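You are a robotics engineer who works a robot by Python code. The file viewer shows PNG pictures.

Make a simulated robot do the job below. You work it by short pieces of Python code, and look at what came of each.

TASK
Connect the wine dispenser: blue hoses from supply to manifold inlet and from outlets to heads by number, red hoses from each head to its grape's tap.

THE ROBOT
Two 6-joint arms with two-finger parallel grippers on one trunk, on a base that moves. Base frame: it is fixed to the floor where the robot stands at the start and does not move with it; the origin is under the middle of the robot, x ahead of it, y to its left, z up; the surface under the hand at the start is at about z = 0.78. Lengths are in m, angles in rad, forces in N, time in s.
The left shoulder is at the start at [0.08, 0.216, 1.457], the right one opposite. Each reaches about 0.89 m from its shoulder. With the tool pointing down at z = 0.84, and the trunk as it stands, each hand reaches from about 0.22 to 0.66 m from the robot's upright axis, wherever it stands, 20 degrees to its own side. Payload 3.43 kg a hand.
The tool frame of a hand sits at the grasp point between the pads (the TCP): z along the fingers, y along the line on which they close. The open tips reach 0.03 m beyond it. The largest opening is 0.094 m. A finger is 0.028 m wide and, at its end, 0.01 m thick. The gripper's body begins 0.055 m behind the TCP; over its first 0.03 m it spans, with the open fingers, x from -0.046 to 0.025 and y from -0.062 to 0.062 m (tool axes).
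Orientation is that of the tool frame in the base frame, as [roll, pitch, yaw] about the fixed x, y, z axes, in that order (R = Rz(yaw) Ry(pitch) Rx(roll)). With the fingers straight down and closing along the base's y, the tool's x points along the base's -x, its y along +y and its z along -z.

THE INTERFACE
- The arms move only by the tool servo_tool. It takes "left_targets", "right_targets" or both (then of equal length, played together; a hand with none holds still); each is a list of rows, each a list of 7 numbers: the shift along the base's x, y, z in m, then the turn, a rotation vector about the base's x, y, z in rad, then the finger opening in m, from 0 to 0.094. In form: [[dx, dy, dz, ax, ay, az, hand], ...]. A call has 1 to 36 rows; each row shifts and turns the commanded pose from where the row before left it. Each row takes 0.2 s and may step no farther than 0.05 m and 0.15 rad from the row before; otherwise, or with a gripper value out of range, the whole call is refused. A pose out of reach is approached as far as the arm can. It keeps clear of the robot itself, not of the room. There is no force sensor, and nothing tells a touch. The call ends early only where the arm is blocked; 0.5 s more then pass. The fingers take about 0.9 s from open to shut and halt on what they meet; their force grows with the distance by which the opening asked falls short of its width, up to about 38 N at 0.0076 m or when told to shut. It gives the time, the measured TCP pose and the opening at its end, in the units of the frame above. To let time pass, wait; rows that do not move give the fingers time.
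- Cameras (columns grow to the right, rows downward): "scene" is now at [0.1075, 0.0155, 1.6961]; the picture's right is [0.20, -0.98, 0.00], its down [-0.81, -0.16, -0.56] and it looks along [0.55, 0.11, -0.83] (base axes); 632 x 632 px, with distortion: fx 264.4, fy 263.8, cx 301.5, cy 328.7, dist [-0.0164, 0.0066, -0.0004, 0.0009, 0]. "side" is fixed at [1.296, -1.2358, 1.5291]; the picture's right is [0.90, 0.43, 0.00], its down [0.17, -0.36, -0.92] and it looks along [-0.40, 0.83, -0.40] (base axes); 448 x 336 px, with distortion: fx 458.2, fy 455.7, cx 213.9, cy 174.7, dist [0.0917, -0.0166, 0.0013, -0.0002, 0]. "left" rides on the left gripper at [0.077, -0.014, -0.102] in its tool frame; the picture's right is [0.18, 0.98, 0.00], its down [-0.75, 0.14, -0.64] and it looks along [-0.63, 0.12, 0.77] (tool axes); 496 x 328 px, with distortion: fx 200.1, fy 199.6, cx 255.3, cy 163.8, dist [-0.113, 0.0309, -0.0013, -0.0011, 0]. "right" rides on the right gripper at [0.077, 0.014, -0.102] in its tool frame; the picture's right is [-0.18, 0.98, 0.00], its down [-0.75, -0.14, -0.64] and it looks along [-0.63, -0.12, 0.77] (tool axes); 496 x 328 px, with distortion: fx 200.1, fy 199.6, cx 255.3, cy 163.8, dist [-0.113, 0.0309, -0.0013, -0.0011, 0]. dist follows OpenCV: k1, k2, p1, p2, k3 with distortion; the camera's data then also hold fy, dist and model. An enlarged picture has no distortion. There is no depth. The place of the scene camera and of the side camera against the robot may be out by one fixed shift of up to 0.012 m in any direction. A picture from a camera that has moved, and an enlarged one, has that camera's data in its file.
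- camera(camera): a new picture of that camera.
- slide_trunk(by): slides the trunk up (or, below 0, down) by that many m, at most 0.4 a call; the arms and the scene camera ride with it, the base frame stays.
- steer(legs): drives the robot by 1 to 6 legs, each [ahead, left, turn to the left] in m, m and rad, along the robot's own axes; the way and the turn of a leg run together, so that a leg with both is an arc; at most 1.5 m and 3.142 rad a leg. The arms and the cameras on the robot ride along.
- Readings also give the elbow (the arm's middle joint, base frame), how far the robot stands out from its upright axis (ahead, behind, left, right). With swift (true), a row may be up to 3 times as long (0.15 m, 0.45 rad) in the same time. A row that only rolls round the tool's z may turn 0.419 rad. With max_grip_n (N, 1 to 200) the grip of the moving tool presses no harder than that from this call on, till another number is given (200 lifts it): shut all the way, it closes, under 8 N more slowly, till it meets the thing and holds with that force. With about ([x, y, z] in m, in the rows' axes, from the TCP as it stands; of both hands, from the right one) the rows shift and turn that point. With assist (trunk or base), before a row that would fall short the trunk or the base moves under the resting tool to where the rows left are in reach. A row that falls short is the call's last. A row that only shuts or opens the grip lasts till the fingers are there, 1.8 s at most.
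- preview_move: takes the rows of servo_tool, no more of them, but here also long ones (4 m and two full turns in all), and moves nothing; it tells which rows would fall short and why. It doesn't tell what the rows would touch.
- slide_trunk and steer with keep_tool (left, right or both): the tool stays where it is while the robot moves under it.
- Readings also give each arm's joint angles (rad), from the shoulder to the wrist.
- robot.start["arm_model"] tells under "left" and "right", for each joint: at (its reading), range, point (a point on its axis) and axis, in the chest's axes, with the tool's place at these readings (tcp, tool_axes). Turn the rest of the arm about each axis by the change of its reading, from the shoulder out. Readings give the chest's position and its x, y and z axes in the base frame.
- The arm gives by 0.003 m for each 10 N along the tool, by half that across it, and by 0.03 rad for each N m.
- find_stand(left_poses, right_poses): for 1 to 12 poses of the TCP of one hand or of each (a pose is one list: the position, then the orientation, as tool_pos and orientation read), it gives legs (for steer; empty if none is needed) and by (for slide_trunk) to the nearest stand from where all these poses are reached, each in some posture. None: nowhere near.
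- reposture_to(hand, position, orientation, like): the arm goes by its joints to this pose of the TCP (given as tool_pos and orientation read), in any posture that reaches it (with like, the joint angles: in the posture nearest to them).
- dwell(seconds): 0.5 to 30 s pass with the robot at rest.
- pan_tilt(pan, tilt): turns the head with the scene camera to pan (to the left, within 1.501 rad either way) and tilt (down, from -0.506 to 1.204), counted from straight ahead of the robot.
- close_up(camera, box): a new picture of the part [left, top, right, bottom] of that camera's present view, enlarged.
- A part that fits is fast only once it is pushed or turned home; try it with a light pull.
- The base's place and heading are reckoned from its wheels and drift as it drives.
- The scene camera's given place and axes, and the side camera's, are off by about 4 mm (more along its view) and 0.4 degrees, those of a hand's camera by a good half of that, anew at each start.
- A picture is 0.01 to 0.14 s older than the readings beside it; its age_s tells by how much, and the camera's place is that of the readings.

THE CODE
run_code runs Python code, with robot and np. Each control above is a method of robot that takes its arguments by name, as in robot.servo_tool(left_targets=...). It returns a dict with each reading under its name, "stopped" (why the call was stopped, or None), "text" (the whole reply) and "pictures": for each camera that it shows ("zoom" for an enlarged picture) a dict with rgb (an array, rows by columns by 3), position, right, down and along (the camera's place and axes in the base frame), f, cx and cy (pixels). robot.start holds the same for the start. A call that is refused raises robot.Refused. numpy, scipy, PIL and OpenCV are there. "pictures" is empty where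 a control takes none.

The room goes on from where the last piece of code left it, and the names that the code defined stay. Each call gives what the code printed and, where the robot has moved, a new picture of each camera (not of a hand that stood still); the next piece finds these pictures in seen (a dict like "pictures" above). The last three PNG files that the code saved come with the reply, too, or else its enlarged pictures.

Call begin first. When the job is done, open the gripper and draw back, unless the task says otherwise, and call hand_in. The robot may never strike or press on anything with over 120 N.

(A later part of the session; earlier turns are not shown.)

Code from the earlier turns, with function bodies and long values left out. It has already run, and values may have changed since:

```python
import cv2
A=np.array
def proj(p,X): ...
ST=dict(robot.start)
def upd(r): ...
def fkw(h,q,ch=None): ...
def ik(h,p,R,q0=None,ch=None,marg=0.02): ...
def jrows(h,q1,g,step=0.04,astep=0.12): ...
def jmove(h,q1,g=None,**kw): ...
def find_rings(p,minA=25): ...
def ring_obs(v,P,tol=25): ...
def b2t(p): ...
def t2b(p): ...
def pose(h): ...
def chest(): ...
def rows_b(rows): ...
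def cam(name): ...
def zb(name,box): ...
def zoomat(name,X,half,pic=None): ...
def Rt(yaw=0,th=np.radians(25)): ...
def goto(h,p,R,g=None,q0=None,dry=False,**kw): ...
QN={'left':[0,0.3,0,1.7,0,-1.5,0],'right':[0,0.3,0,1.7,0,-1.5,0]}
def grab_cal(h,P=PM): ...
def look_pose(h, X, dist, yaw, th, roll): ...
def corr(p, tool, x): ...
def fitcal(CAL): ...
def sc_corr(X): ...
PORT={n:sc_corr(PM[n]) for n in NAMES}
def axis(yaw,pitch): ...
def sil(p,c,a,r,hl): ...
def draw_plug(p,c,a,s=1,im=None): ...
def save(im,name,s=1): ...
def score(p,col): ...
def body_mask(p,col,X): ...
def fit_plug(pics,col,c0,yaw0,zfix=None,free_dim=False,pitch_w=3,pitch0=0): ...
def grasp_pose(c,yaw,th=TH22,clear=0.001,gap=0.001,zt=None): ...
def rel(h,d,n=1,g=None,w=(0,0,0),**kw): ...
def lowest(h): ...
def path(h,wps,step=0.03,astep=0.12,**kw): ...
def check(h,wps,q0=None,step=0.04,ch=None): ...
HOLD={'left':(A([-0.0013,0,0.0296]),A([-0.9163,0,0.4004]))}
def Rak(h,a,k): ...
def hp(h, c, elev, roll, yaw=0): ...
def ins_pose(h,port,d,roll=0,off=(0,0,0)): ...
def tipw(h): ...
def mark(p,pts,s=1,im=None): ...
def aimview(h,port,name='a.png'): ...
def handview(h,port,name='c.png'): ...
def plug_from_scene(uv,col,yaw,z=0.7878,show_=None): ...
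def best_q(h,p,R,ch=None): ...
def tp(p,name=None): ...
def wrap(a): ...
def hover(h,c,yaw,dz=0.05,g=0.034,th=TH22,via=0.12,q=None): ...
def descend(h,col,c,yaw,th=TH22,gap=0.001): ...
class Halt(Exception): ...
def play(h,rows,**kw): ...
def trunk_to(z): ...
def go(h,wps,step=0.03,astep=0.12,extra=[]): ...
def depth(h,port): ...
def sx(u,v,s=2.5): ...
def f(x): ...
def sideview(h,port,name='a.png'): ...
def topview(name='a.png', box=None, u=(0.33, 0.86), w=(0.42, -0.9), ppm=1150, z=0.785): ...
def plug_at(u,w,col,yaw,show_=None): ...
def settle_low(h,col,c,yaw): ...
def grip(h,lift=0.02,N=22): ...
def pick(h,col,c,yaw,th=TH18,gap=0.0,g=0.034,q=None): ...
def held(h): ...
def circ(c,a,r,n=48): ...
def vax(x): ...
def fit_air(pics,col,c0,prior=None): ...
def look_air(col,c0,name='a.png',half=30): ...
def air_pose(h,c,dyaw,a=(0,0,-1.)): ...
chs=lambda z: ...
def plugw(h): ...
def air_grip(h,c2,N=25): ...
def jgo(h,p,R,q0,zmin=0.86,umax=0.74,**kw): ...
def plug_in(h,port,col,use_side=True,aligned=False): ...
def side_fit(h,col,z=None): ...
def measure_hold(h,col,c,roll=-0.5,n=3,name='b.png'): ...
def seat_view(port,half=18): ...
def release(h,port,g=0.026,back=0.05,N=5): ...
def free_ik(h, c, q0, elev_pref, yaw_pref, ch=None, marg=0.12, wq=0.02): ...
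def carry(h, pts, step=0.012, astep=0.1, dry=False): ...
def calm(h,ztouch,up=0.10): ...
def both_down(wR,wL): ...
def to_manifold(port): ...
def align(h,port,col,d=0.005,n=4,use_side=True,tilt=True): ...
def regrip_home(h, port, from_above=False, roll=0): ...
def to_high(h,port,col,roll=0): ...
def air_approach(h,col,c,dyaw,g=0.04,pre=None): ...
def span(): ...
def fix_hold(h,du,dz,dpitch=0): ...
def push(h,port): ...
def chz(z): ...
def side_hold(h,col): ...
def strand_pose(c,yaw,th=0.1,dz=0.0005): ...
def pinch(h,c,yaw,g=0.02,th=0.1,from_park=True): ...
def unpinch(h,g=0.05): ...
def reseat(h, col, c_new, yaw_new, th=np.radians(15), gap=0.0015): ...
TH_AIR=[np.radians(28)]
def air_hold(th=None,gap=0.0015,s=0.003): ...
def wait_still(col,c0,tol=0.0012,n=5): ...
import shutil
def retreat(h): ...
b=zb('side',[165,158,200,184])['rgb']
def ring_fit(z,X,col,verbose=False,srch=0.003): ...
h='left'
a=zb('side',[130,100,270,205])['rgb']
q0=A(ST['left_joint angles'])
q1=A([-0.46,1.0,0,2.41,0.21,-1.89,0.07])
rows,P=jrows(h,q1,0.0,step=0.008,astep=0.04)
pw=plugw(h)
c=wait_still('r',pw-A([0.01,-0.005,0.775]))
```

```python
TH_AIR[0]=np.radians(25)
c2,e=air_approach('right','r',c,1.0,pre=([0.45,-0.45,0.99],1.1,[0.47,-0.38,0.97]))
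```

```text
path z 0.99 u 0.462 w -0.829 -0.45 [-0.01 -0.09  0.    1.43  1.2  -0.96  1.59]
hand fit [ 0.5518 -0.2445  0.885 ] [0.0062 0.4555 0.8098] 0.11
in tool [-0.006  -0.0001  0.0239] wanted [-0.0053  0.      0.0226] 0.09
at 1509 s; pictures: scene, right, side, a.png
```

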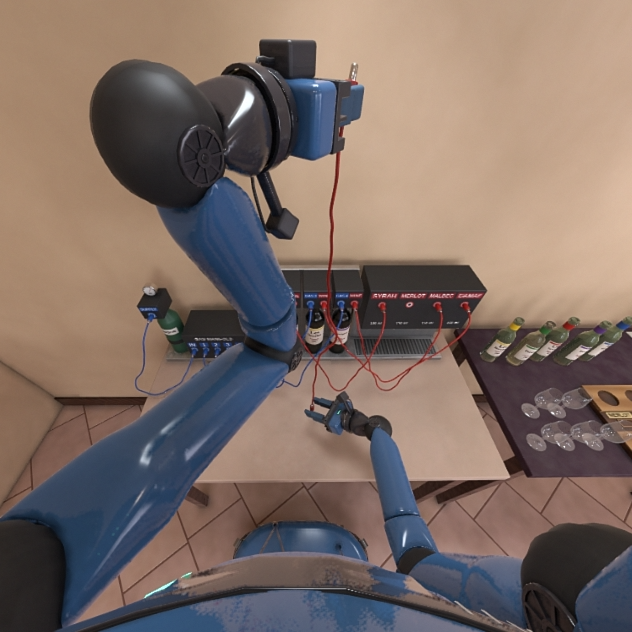

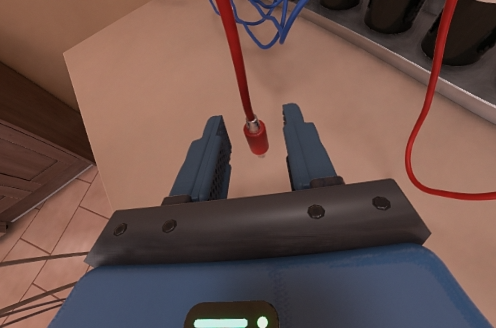

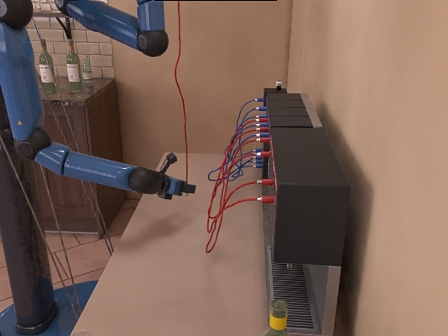

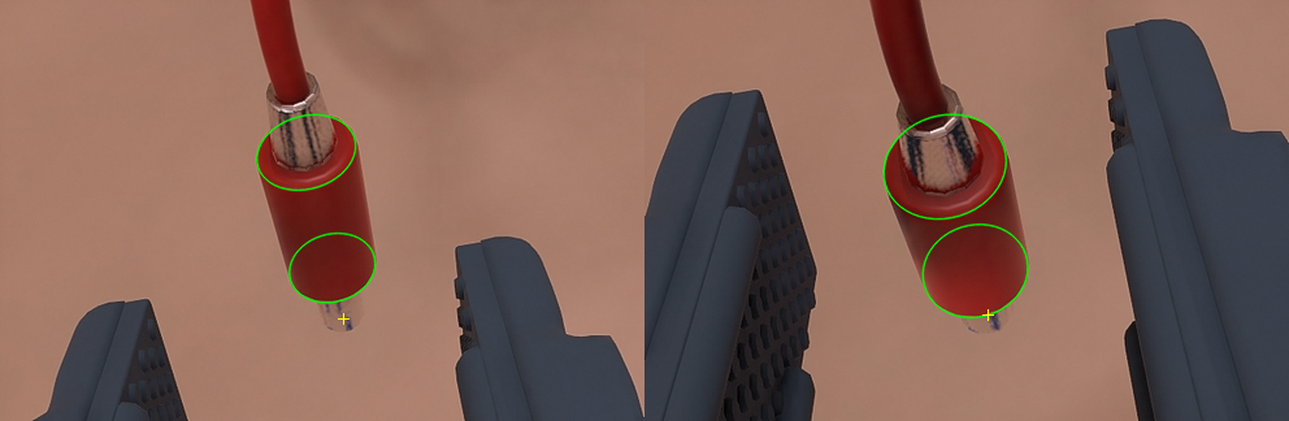

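```python
air_grip('right',c2)
carry('left',[([0.59,-0.23,1.50],1.1,-0.55)],step=0.02); span()
go('right',[air_pose('right',[0.52,-0.31,0.97],1.1)],step=0.02); held('right'); span()
carry('left',[([0.62,-0.16,1.36],0.8,-0.35),([0.64,-0.10,1.22],0.5,-0.15)],step=0.02); span()
go('right',[air_pose('right',[0.50,-0.40,1.02],1.2)],step=0.02); held('right'); span()
jgo('right',*hp('right',[0.59,-0.52,1.15],0.25,0,0),QN['right'],step=0.025); held('right'); span()
trunk_to(1.44)
h='left'; port='W1'; rl=0.0; w=PORT[port][1]; z=PORT[port][2]
go(h,[hp(h,[0.71,w,z+0.03],0.22,rl,-0.03),ins_pose(h,port,0.03,rl,off=(0,0,0.005)),ins_pose(h,port,0.007,rl)],step=0.02,extra=[ins_pose(h,port,-0.03,rl)]); held(h); span()
ok=align(h,port,'r',use_side=False,d=0.006); print(ok)
sideview(h,port,'b.png'); handview(h,port,'a.png');
```

```text
width 0.0135
carry end q [-0.35  0.79  0.    2.45  0.31 -1.89  0.04] elev 1.08 yaw -0.65
span 0.616
span 0.538
carry end q [-0.25  0.35  0.    2.26 -0.08 -1.85  0.06] elev 0.5 yaw -0.15
span 0.345
span 0.385
span 0.428
span 0.472
align 0 move [ 3.3   0.15 -1.76] ring [ 0.43 -1.57] 38 tilt [-0.002 -0.002] hold [-0.003   0.      0.0271] 
align 1 move [-1.55  0.15  0.37] ring [ 0.94 -0.37] 43 tilt [-0.    -0.002] hold [-0.003   0.      0.0271] 
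True
side px/mm 11.13
at 1531 s; pictures: scene, right, left, side, b.png, a.png
```

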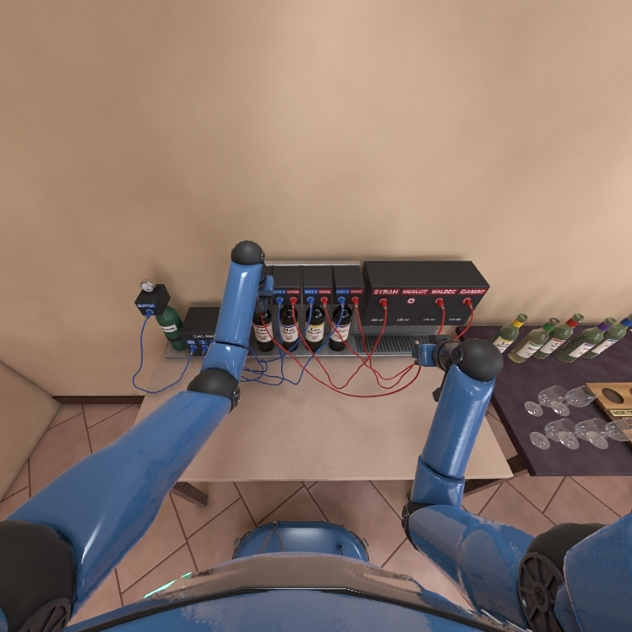

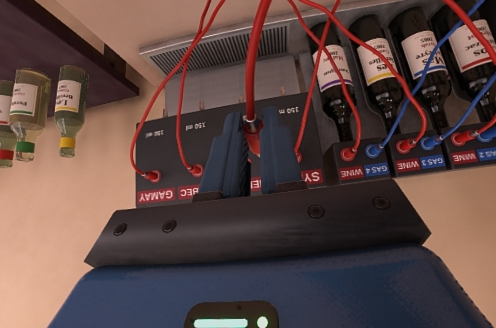

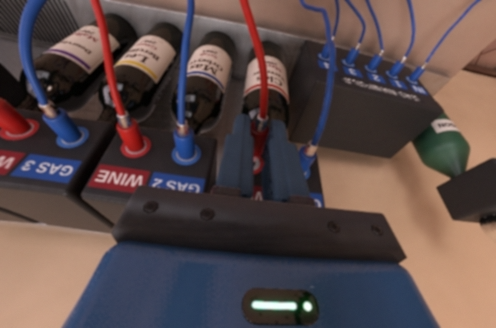

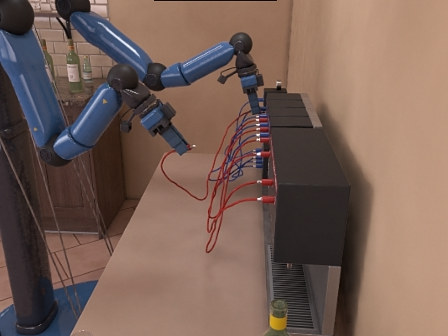

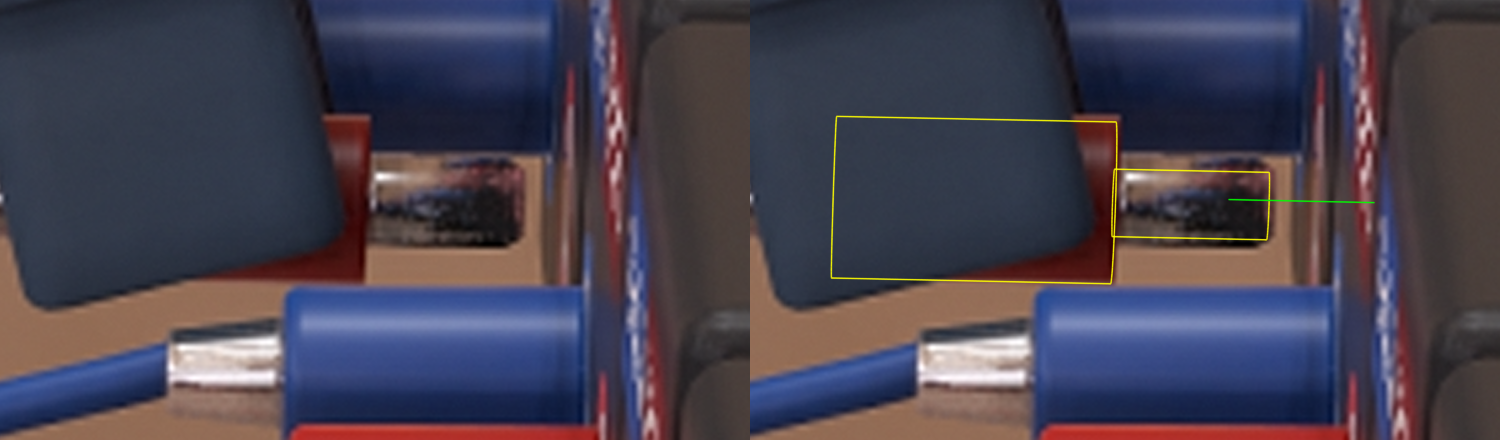

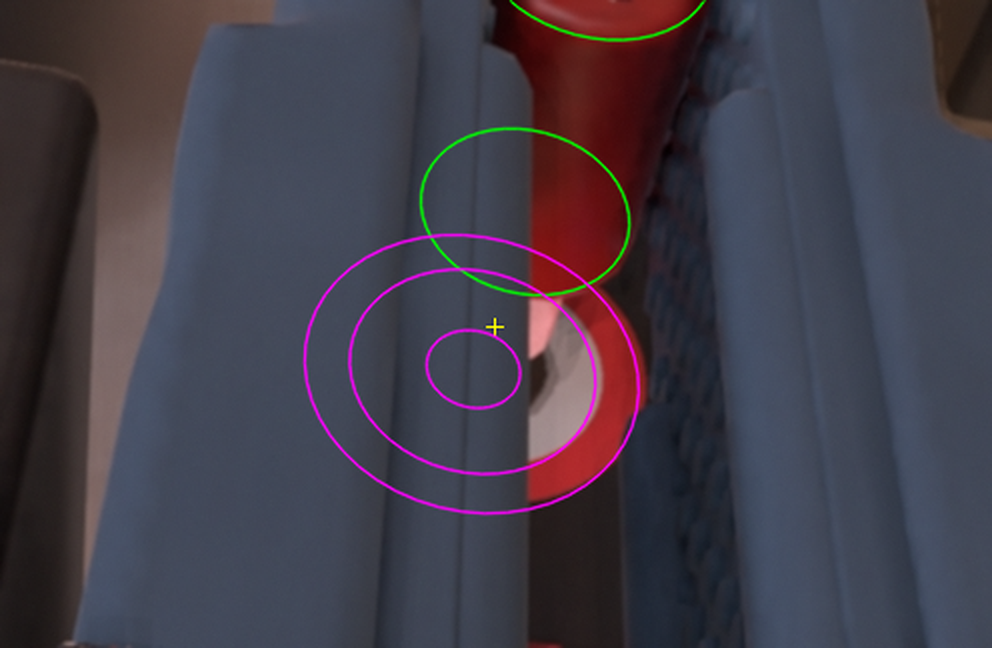

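```python
fix_hold(h,0.4,0.3)
rel(h,[0,0.0003,0],1)
r=push(h,port); print(r)
save(seat_view(port),'a.png',1.6)
```

```text
(array([-0.0034,  0.    ,  0.0269]), array([-0.9664,  0.    ,  0.2571]))
not in the hole [(np.float64(6.0), array([ 1.8,  0.6, -0.2]))]
False
at 1534 s; pictures: scene, side, a.png
```

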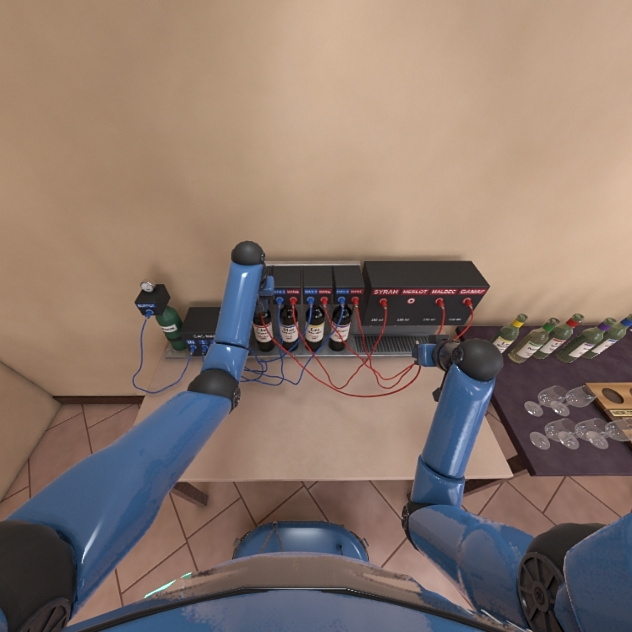

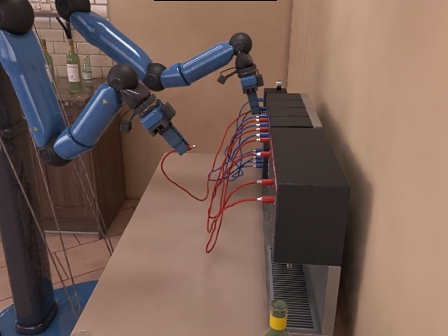

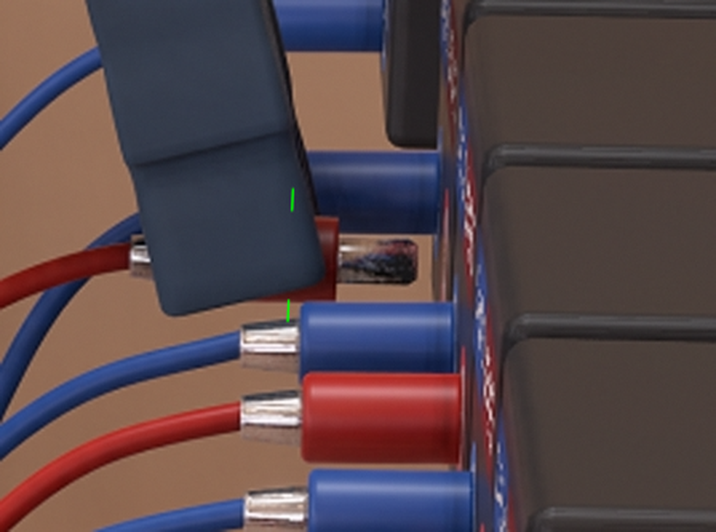

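```python
held(h); ok=align(h,port,'r',use_side=False); print(ok)
sideview(h,port,'b.png'); handview(h,port,'a.png');
```

```text
align 0 move [ 2.43  1.44 -1.49] ring [ 1.11 -1.69] 48 tilt [0.001 0.001] hold [-0.0034  0.      0.0269] 
align 1 move [-2.   -0.74 -0.39] ring [ 0.97 -1.09] 38 tilt [0.001 0.001] hold [-0.0034  0.      0.0269] 
align 2 move [-0.93  0.26  1.05] ring [0.57 0.14] 46 tilt [0.001 0.001] hold [-0.0034  0.      0.0269] 
align 3 move [-0.26  0.44 -0.09] ring [0.69 0.31] 46 tilt [0.001 0.001] hold [-0.0034  0.      0.0269] 
True
side px/mm 11.14
at 1536 s; pictures: scene, side, b.png, a.png
```

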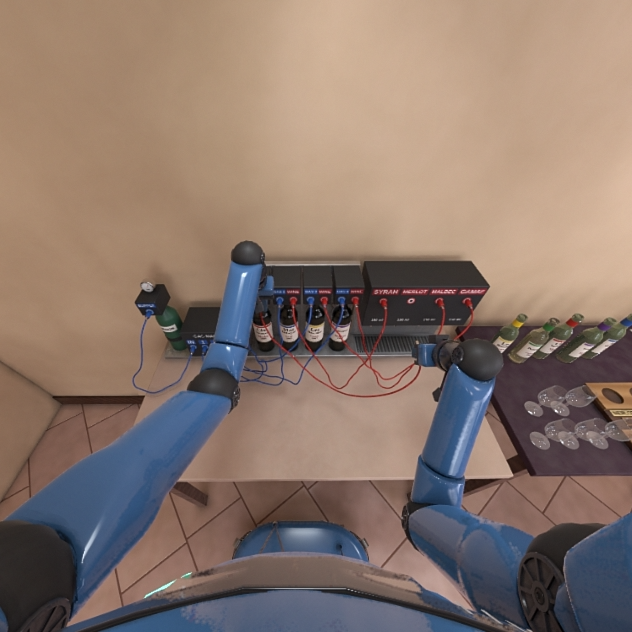

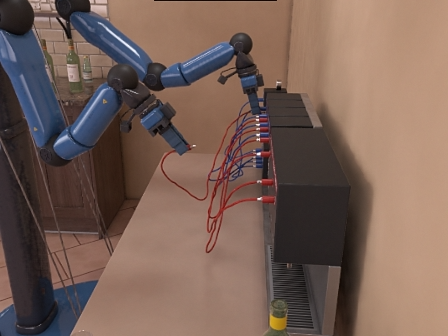

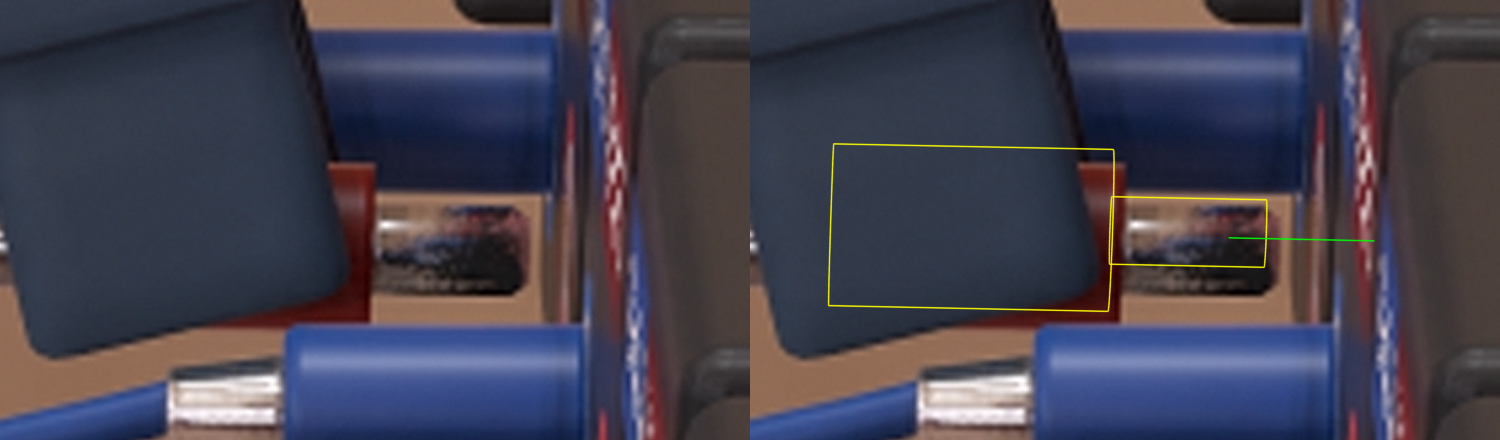

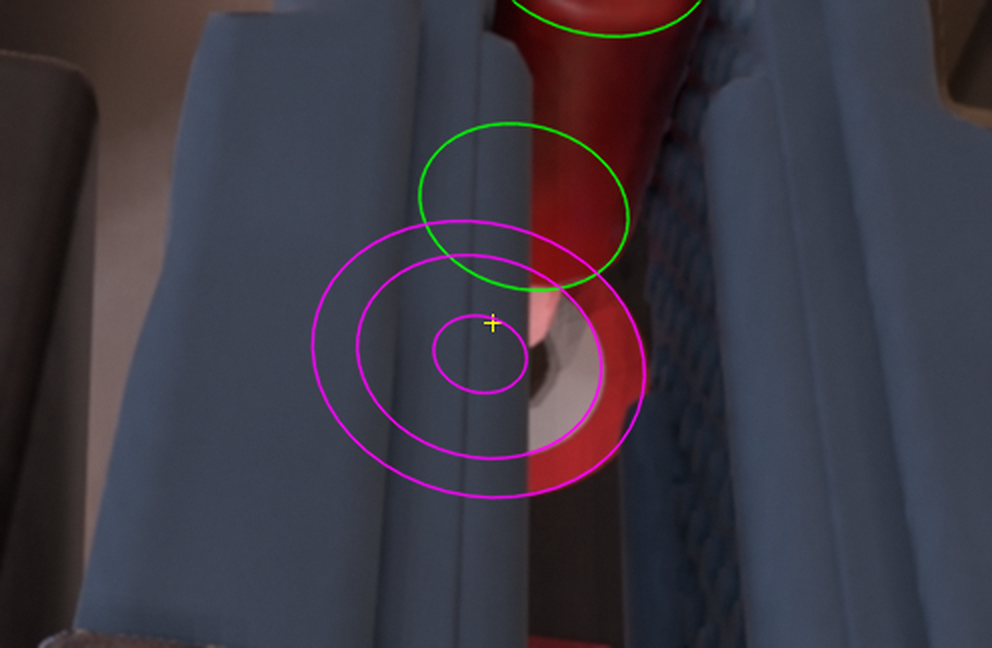

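```python
fix_hold(h,0.6,-0.8)
rel(h,[0,0.0007,0.0008],2); rel(h,[0,0,0],1)
a=zoomat('side',PORT[port]-[0.012,0,0],12)['rgb']; print(depth(h,port))
rel(h,[0.009,0,0],5); print(depth(h,port))
b=zoomat('side',PORT[port]-[0.012,0,0],12)['rgb']
save(np.hstack([a,b]),'a.png',1.7)
```

```text
(array([-0.0038,  0.    ,  0.0278]), array([-0.9664,  0.    ,  0.2571]))
[-4.6816  1.6255 -1.3035]
[ 2.4862  0.0611 -0.4148]
at 1538 s; pictures: scene, left, side, a.png
```

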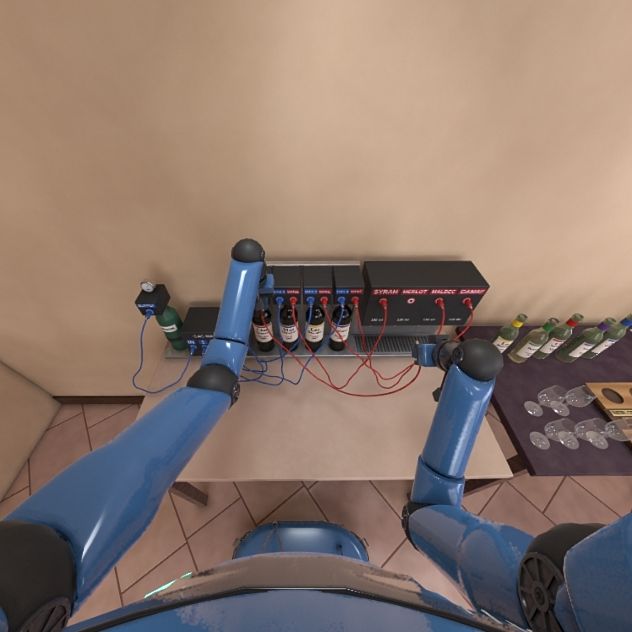

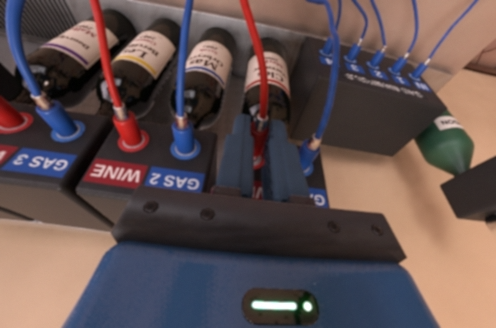

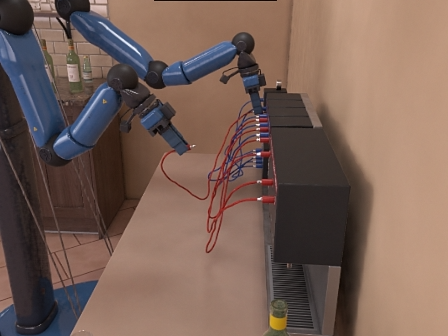

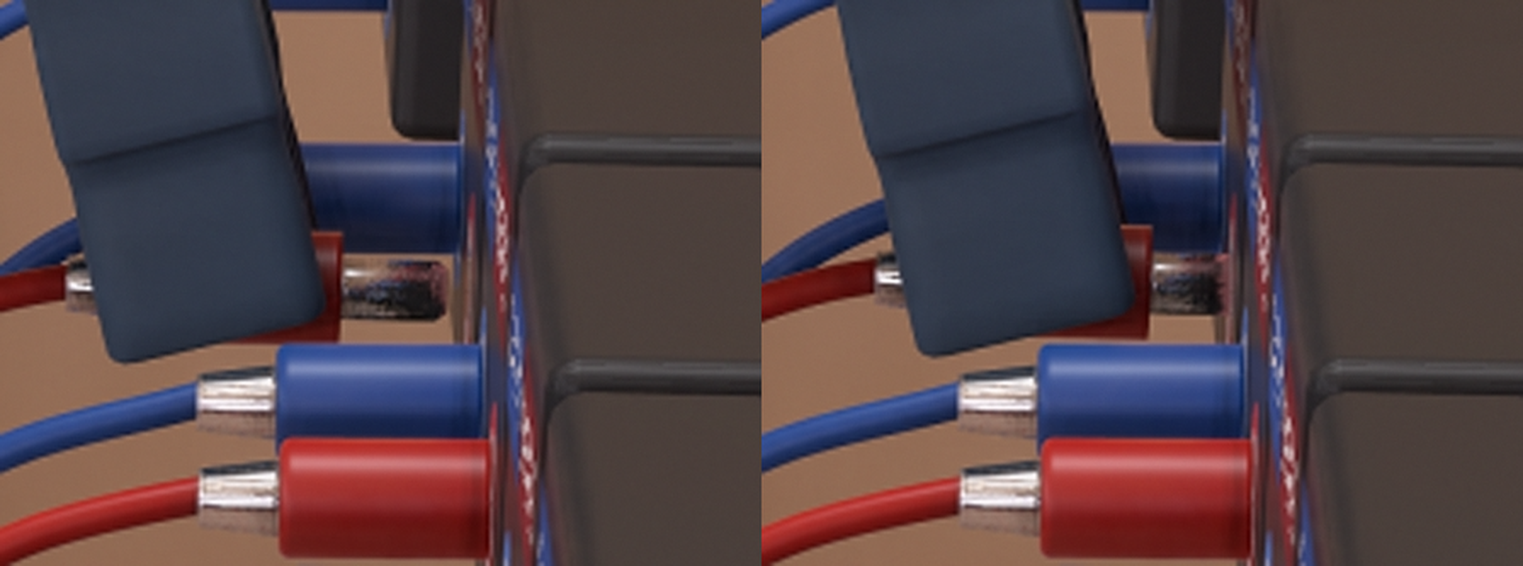

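```python
def push_rest(h,port,cmd):
    rel(h,[(15-cmd)/1000,0,0],5); cmd=15; d=depth(h,port); log=[(cmd,d.round(1))]
    while cmd<27 and d[0]<11.8:
        rel(h,[0.003,0,0],2); cmd+=3; d=depth(h,port); log.append((round(cmd,1),d.round(1)))
    rel(h,[0.0035,0,0],2); cmd+=3.5; d=depth(h,port); log.append((round(cmd,1),d.round(1)))
    rel(h,[(d[0]-cmd)/1000,0,0],3); d=depth(h,port); log.append(('rest',d.round(1)))
    print(' | '.join(f'{a}: {b}' for a,b in log)); return d[0]>11.3
print(push_rest(h,port,5.0))
save(seat_view(port),'a.png',1.6)
```

```text
15: [9.9 1.5 0.3] | 18: [13.5  0.6 -0.7] | 21.5: [13.6  0.5 -0.7] | rest: [13.6  0.6 -0.7]
True
at 1542 s; pictures: scene, left, side, a.png
```

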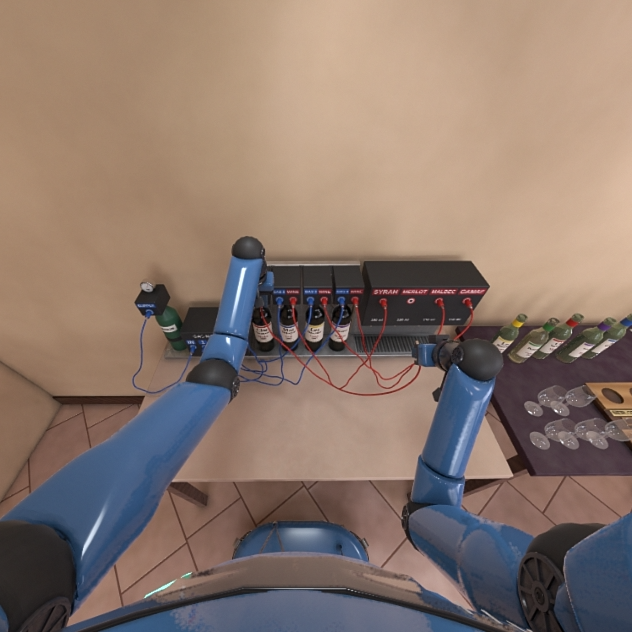

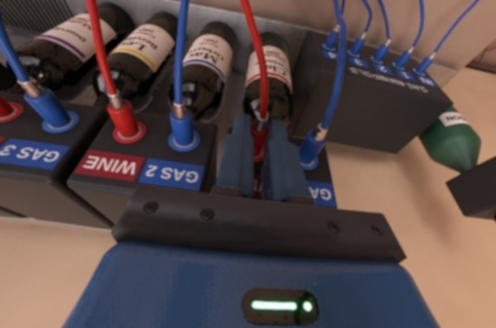

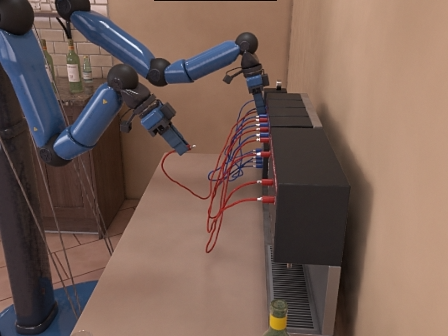

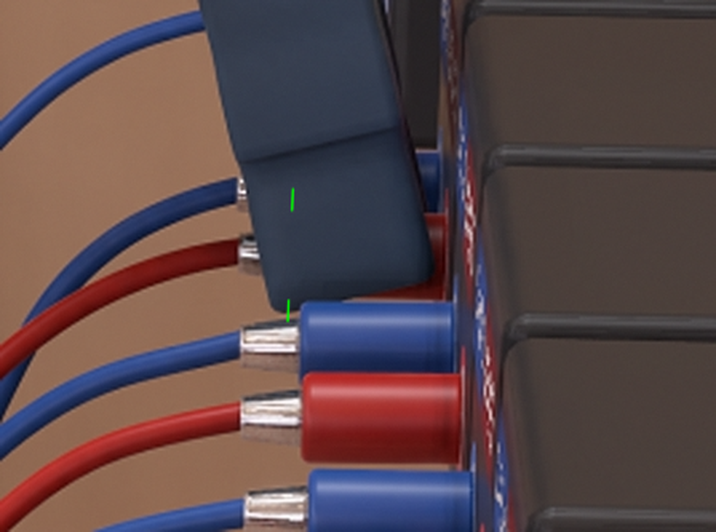

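```python
release(h,port,g=0.024); shutil.copy('a.png','c.png')
retreat('left'); held('right')
h='right'; port='T2'; rl=-0.05; w=PORT[port][1]; z=PORT[port][2]
trunk_to(1.42)
go(h,[hp(h,[0.67,w+0.005,z+0.03],0.1,rl,0),ins_pose(h,port,0.03,rl),ins_pose(h,port,0.006,rl)],step=0.02,extra=[ins_pose(h,port,-0.03,rl)]); held(h)
ok=align(h,port,'r',use_side=False); print(ok)
sideview(h,port,'b.png'); handview(h,port,'a.png');
```

```text
light pull [11.6  0.4 -1.7] 0.0146
unreachable [ 0.6835 -0.061   1.2047] 0.008054014926692955 [-0.15  0.58  0.    1.88 -0.07 -1.99  0.12]
[ 0.2884 -0.0442  1.1282] [0.6475 0.4446 1.2079]
align 0 move [1.59 2.33 2.42] ring [1.8  0.83] 36 tilt [0.001 0.003] hold [-0.006   0.      0.0239] 
align 1 move [0.34 0.35 0.17] ring [2.23 0.57] 40 tilt [0.001 0.003] hold [-0.006   0.      0.0239] 
True
side px/mm 15.46
at 1557 s; pictures: scene, right, left, side, c.png, b.png, a.png
```

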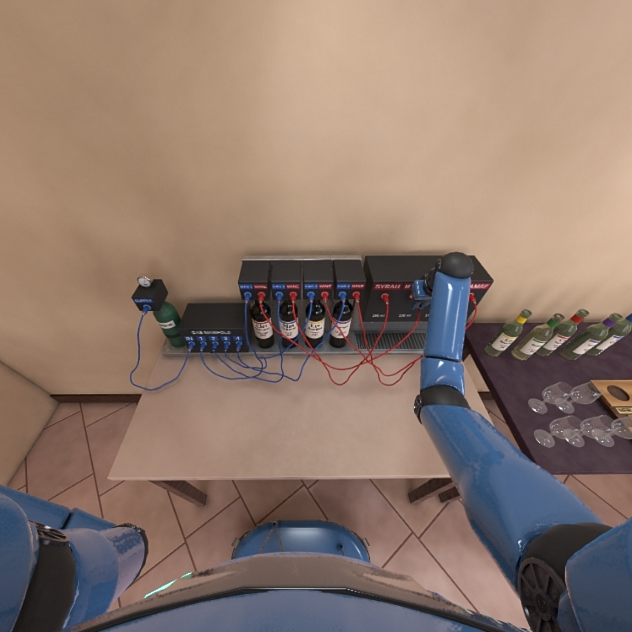

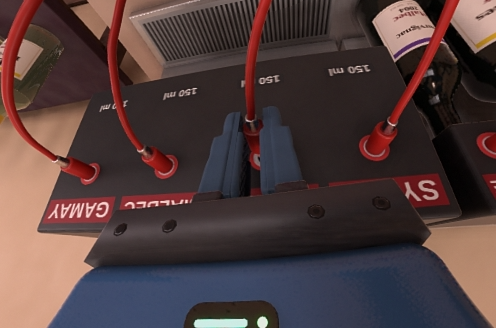

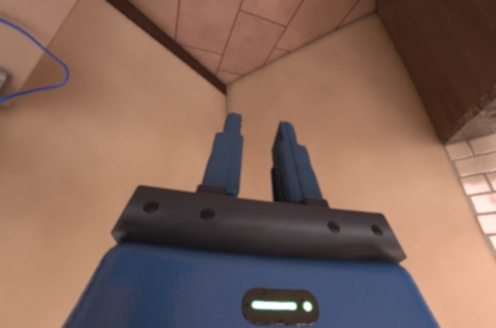

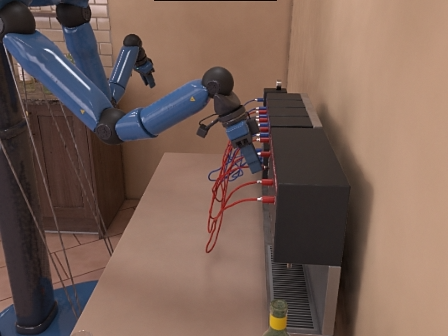

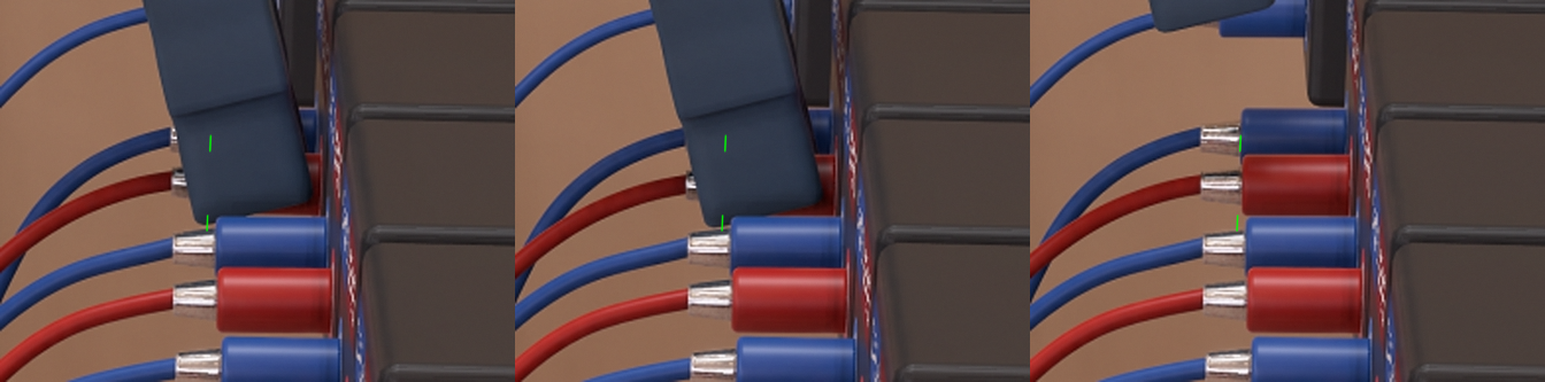

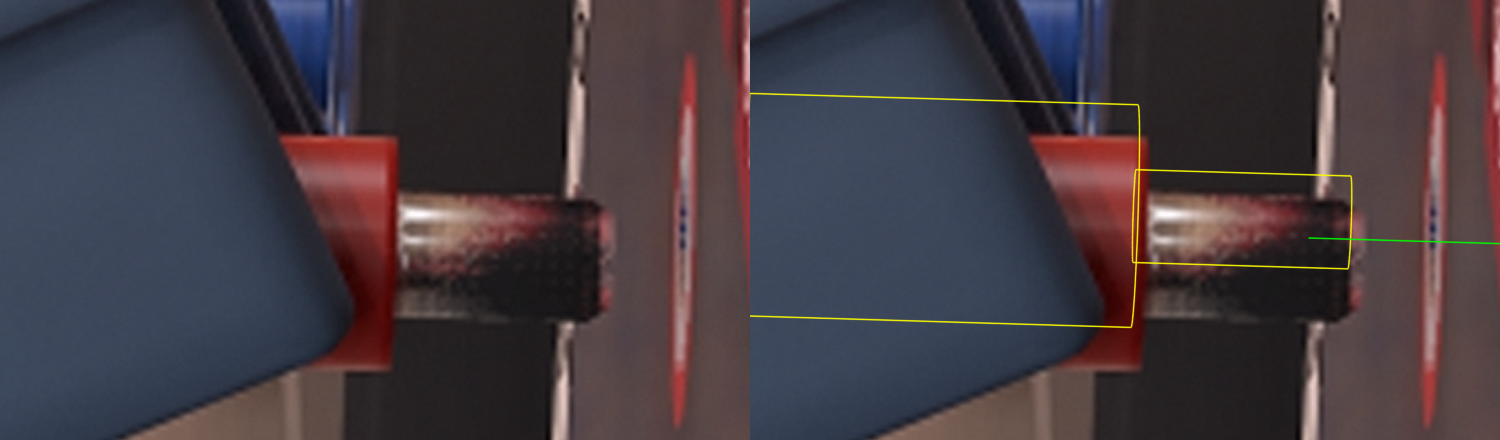

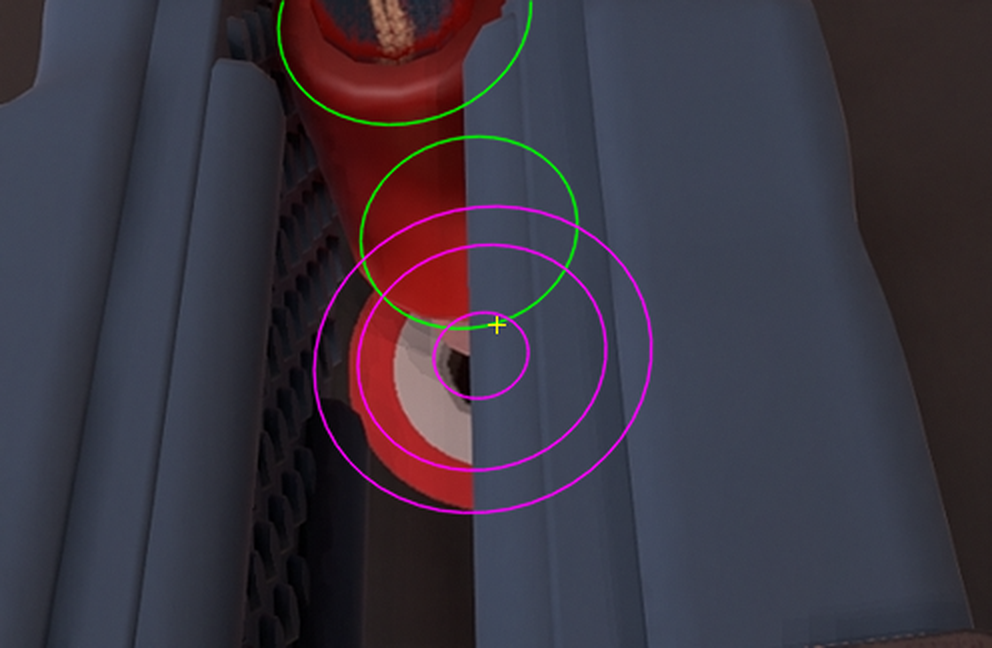

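```python
fix_hold(h,0.6,-2.3)
rel(h,[0,0.0004,0.0013],2); rel(h,[0,0,0],1)
r=push(h,port); print(r)
save(seat_view(port),'a.png',1.6)
```

```text
(array([-0.0056,  0.    ,  0.0262]), array([-0.904 ,  0.    ,  0.4275]))
6.0: [ 3.3  0.8 -1.4] | 15.0: [ 8.1  1.8 -0. ] | 18.0: [13.4  2.2 -1. ] | 21.5: [14.   2.2 -2.4] | rest: [14.   2.2 -2.3]
True
at 1562 s; pictures: scene, right, side, a.png
```

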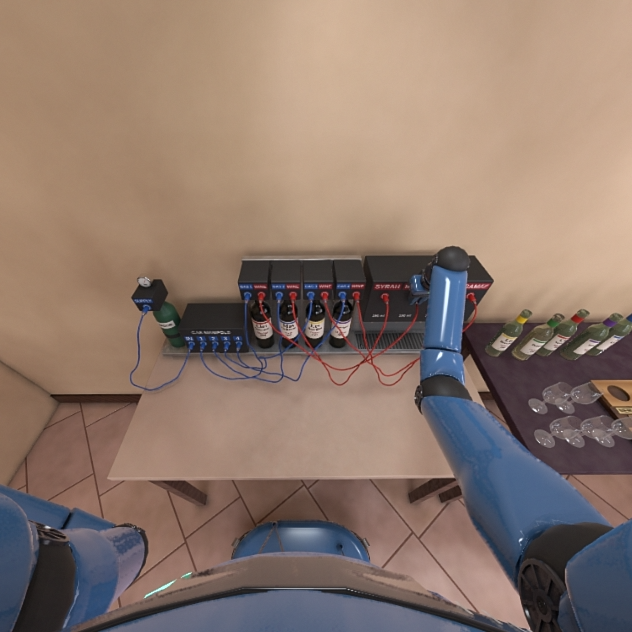

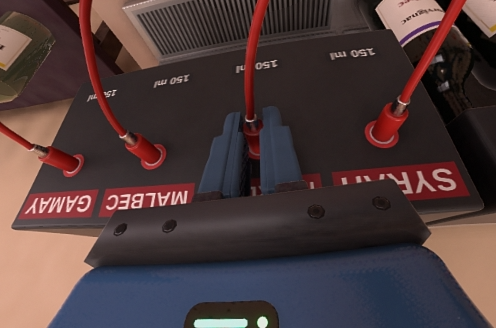

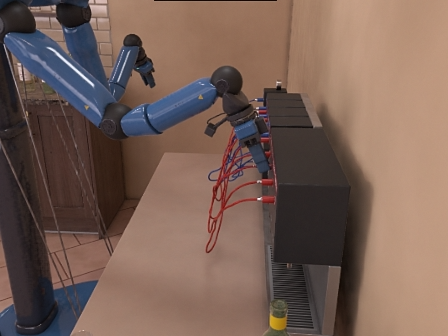

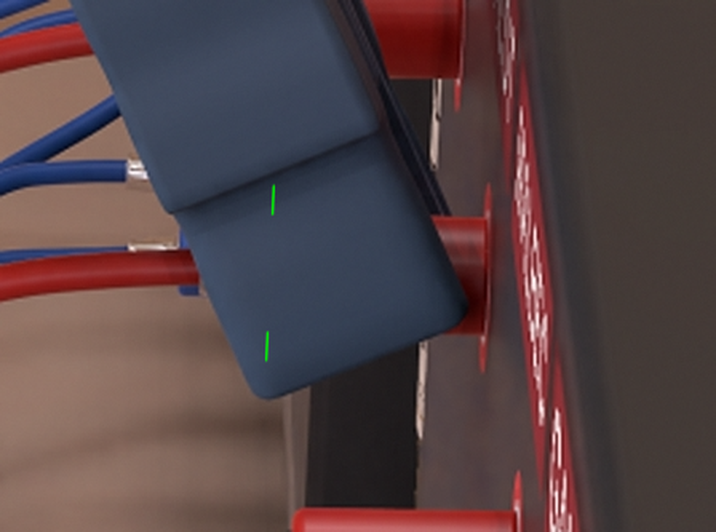

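```python
release(h,port); shutil.copy('a.png','c.png')
retreat('right')
def sheet(names,fn,half=13,cols=6):
    sd=cam('side'); T=[]
    for n in names:
        d=(PORT[n]-sd['position'])@sd['along']; hf=max(8,int(round(0.026*sd['f']/d)))
        zs=zoomat('side',PORT[n]-[0.014,0,0],hf,sd); im=zs['rgb'].copy()
        for sg in(-1,1):
            P=[PORT[n]+[-0.027,0,sg*0.008],PORT[n]+[-0.027,0,sg*0.012]]
            cv2.polylines(im,[(proj(zs,P)*16).astype(np.int32)],False,(0,255,0),1,cv2.LINE_AA,4)
        cv2.putText(im,n,(6,26),0,0.9,(255,255,0),2,cv2.LINE_AA); T.append(im)
    while len(T)%cols: T.append(T[0]*0)
    save(np.vstack([np.hstack(T[i:i+cols]) for i in range(0,len(T),cols)]),fn)
sheet(['S','IN','M1','M2','M3','M4','G1','G2','G3'],'a.png',cols=3)
sheet(['G4','W1','W2','W3','W4','T1','T2','T3','T4'],'b.png',cols=3)
```

```text
light pull [13.9  2.8  0.2] 0.0144
[ 0.3403 -0.827   1.1065] [ 0.6349 -0.6052  1.1931]
at 1572 s; pictures: scene, right, side, c.png, a.png, b.png
```

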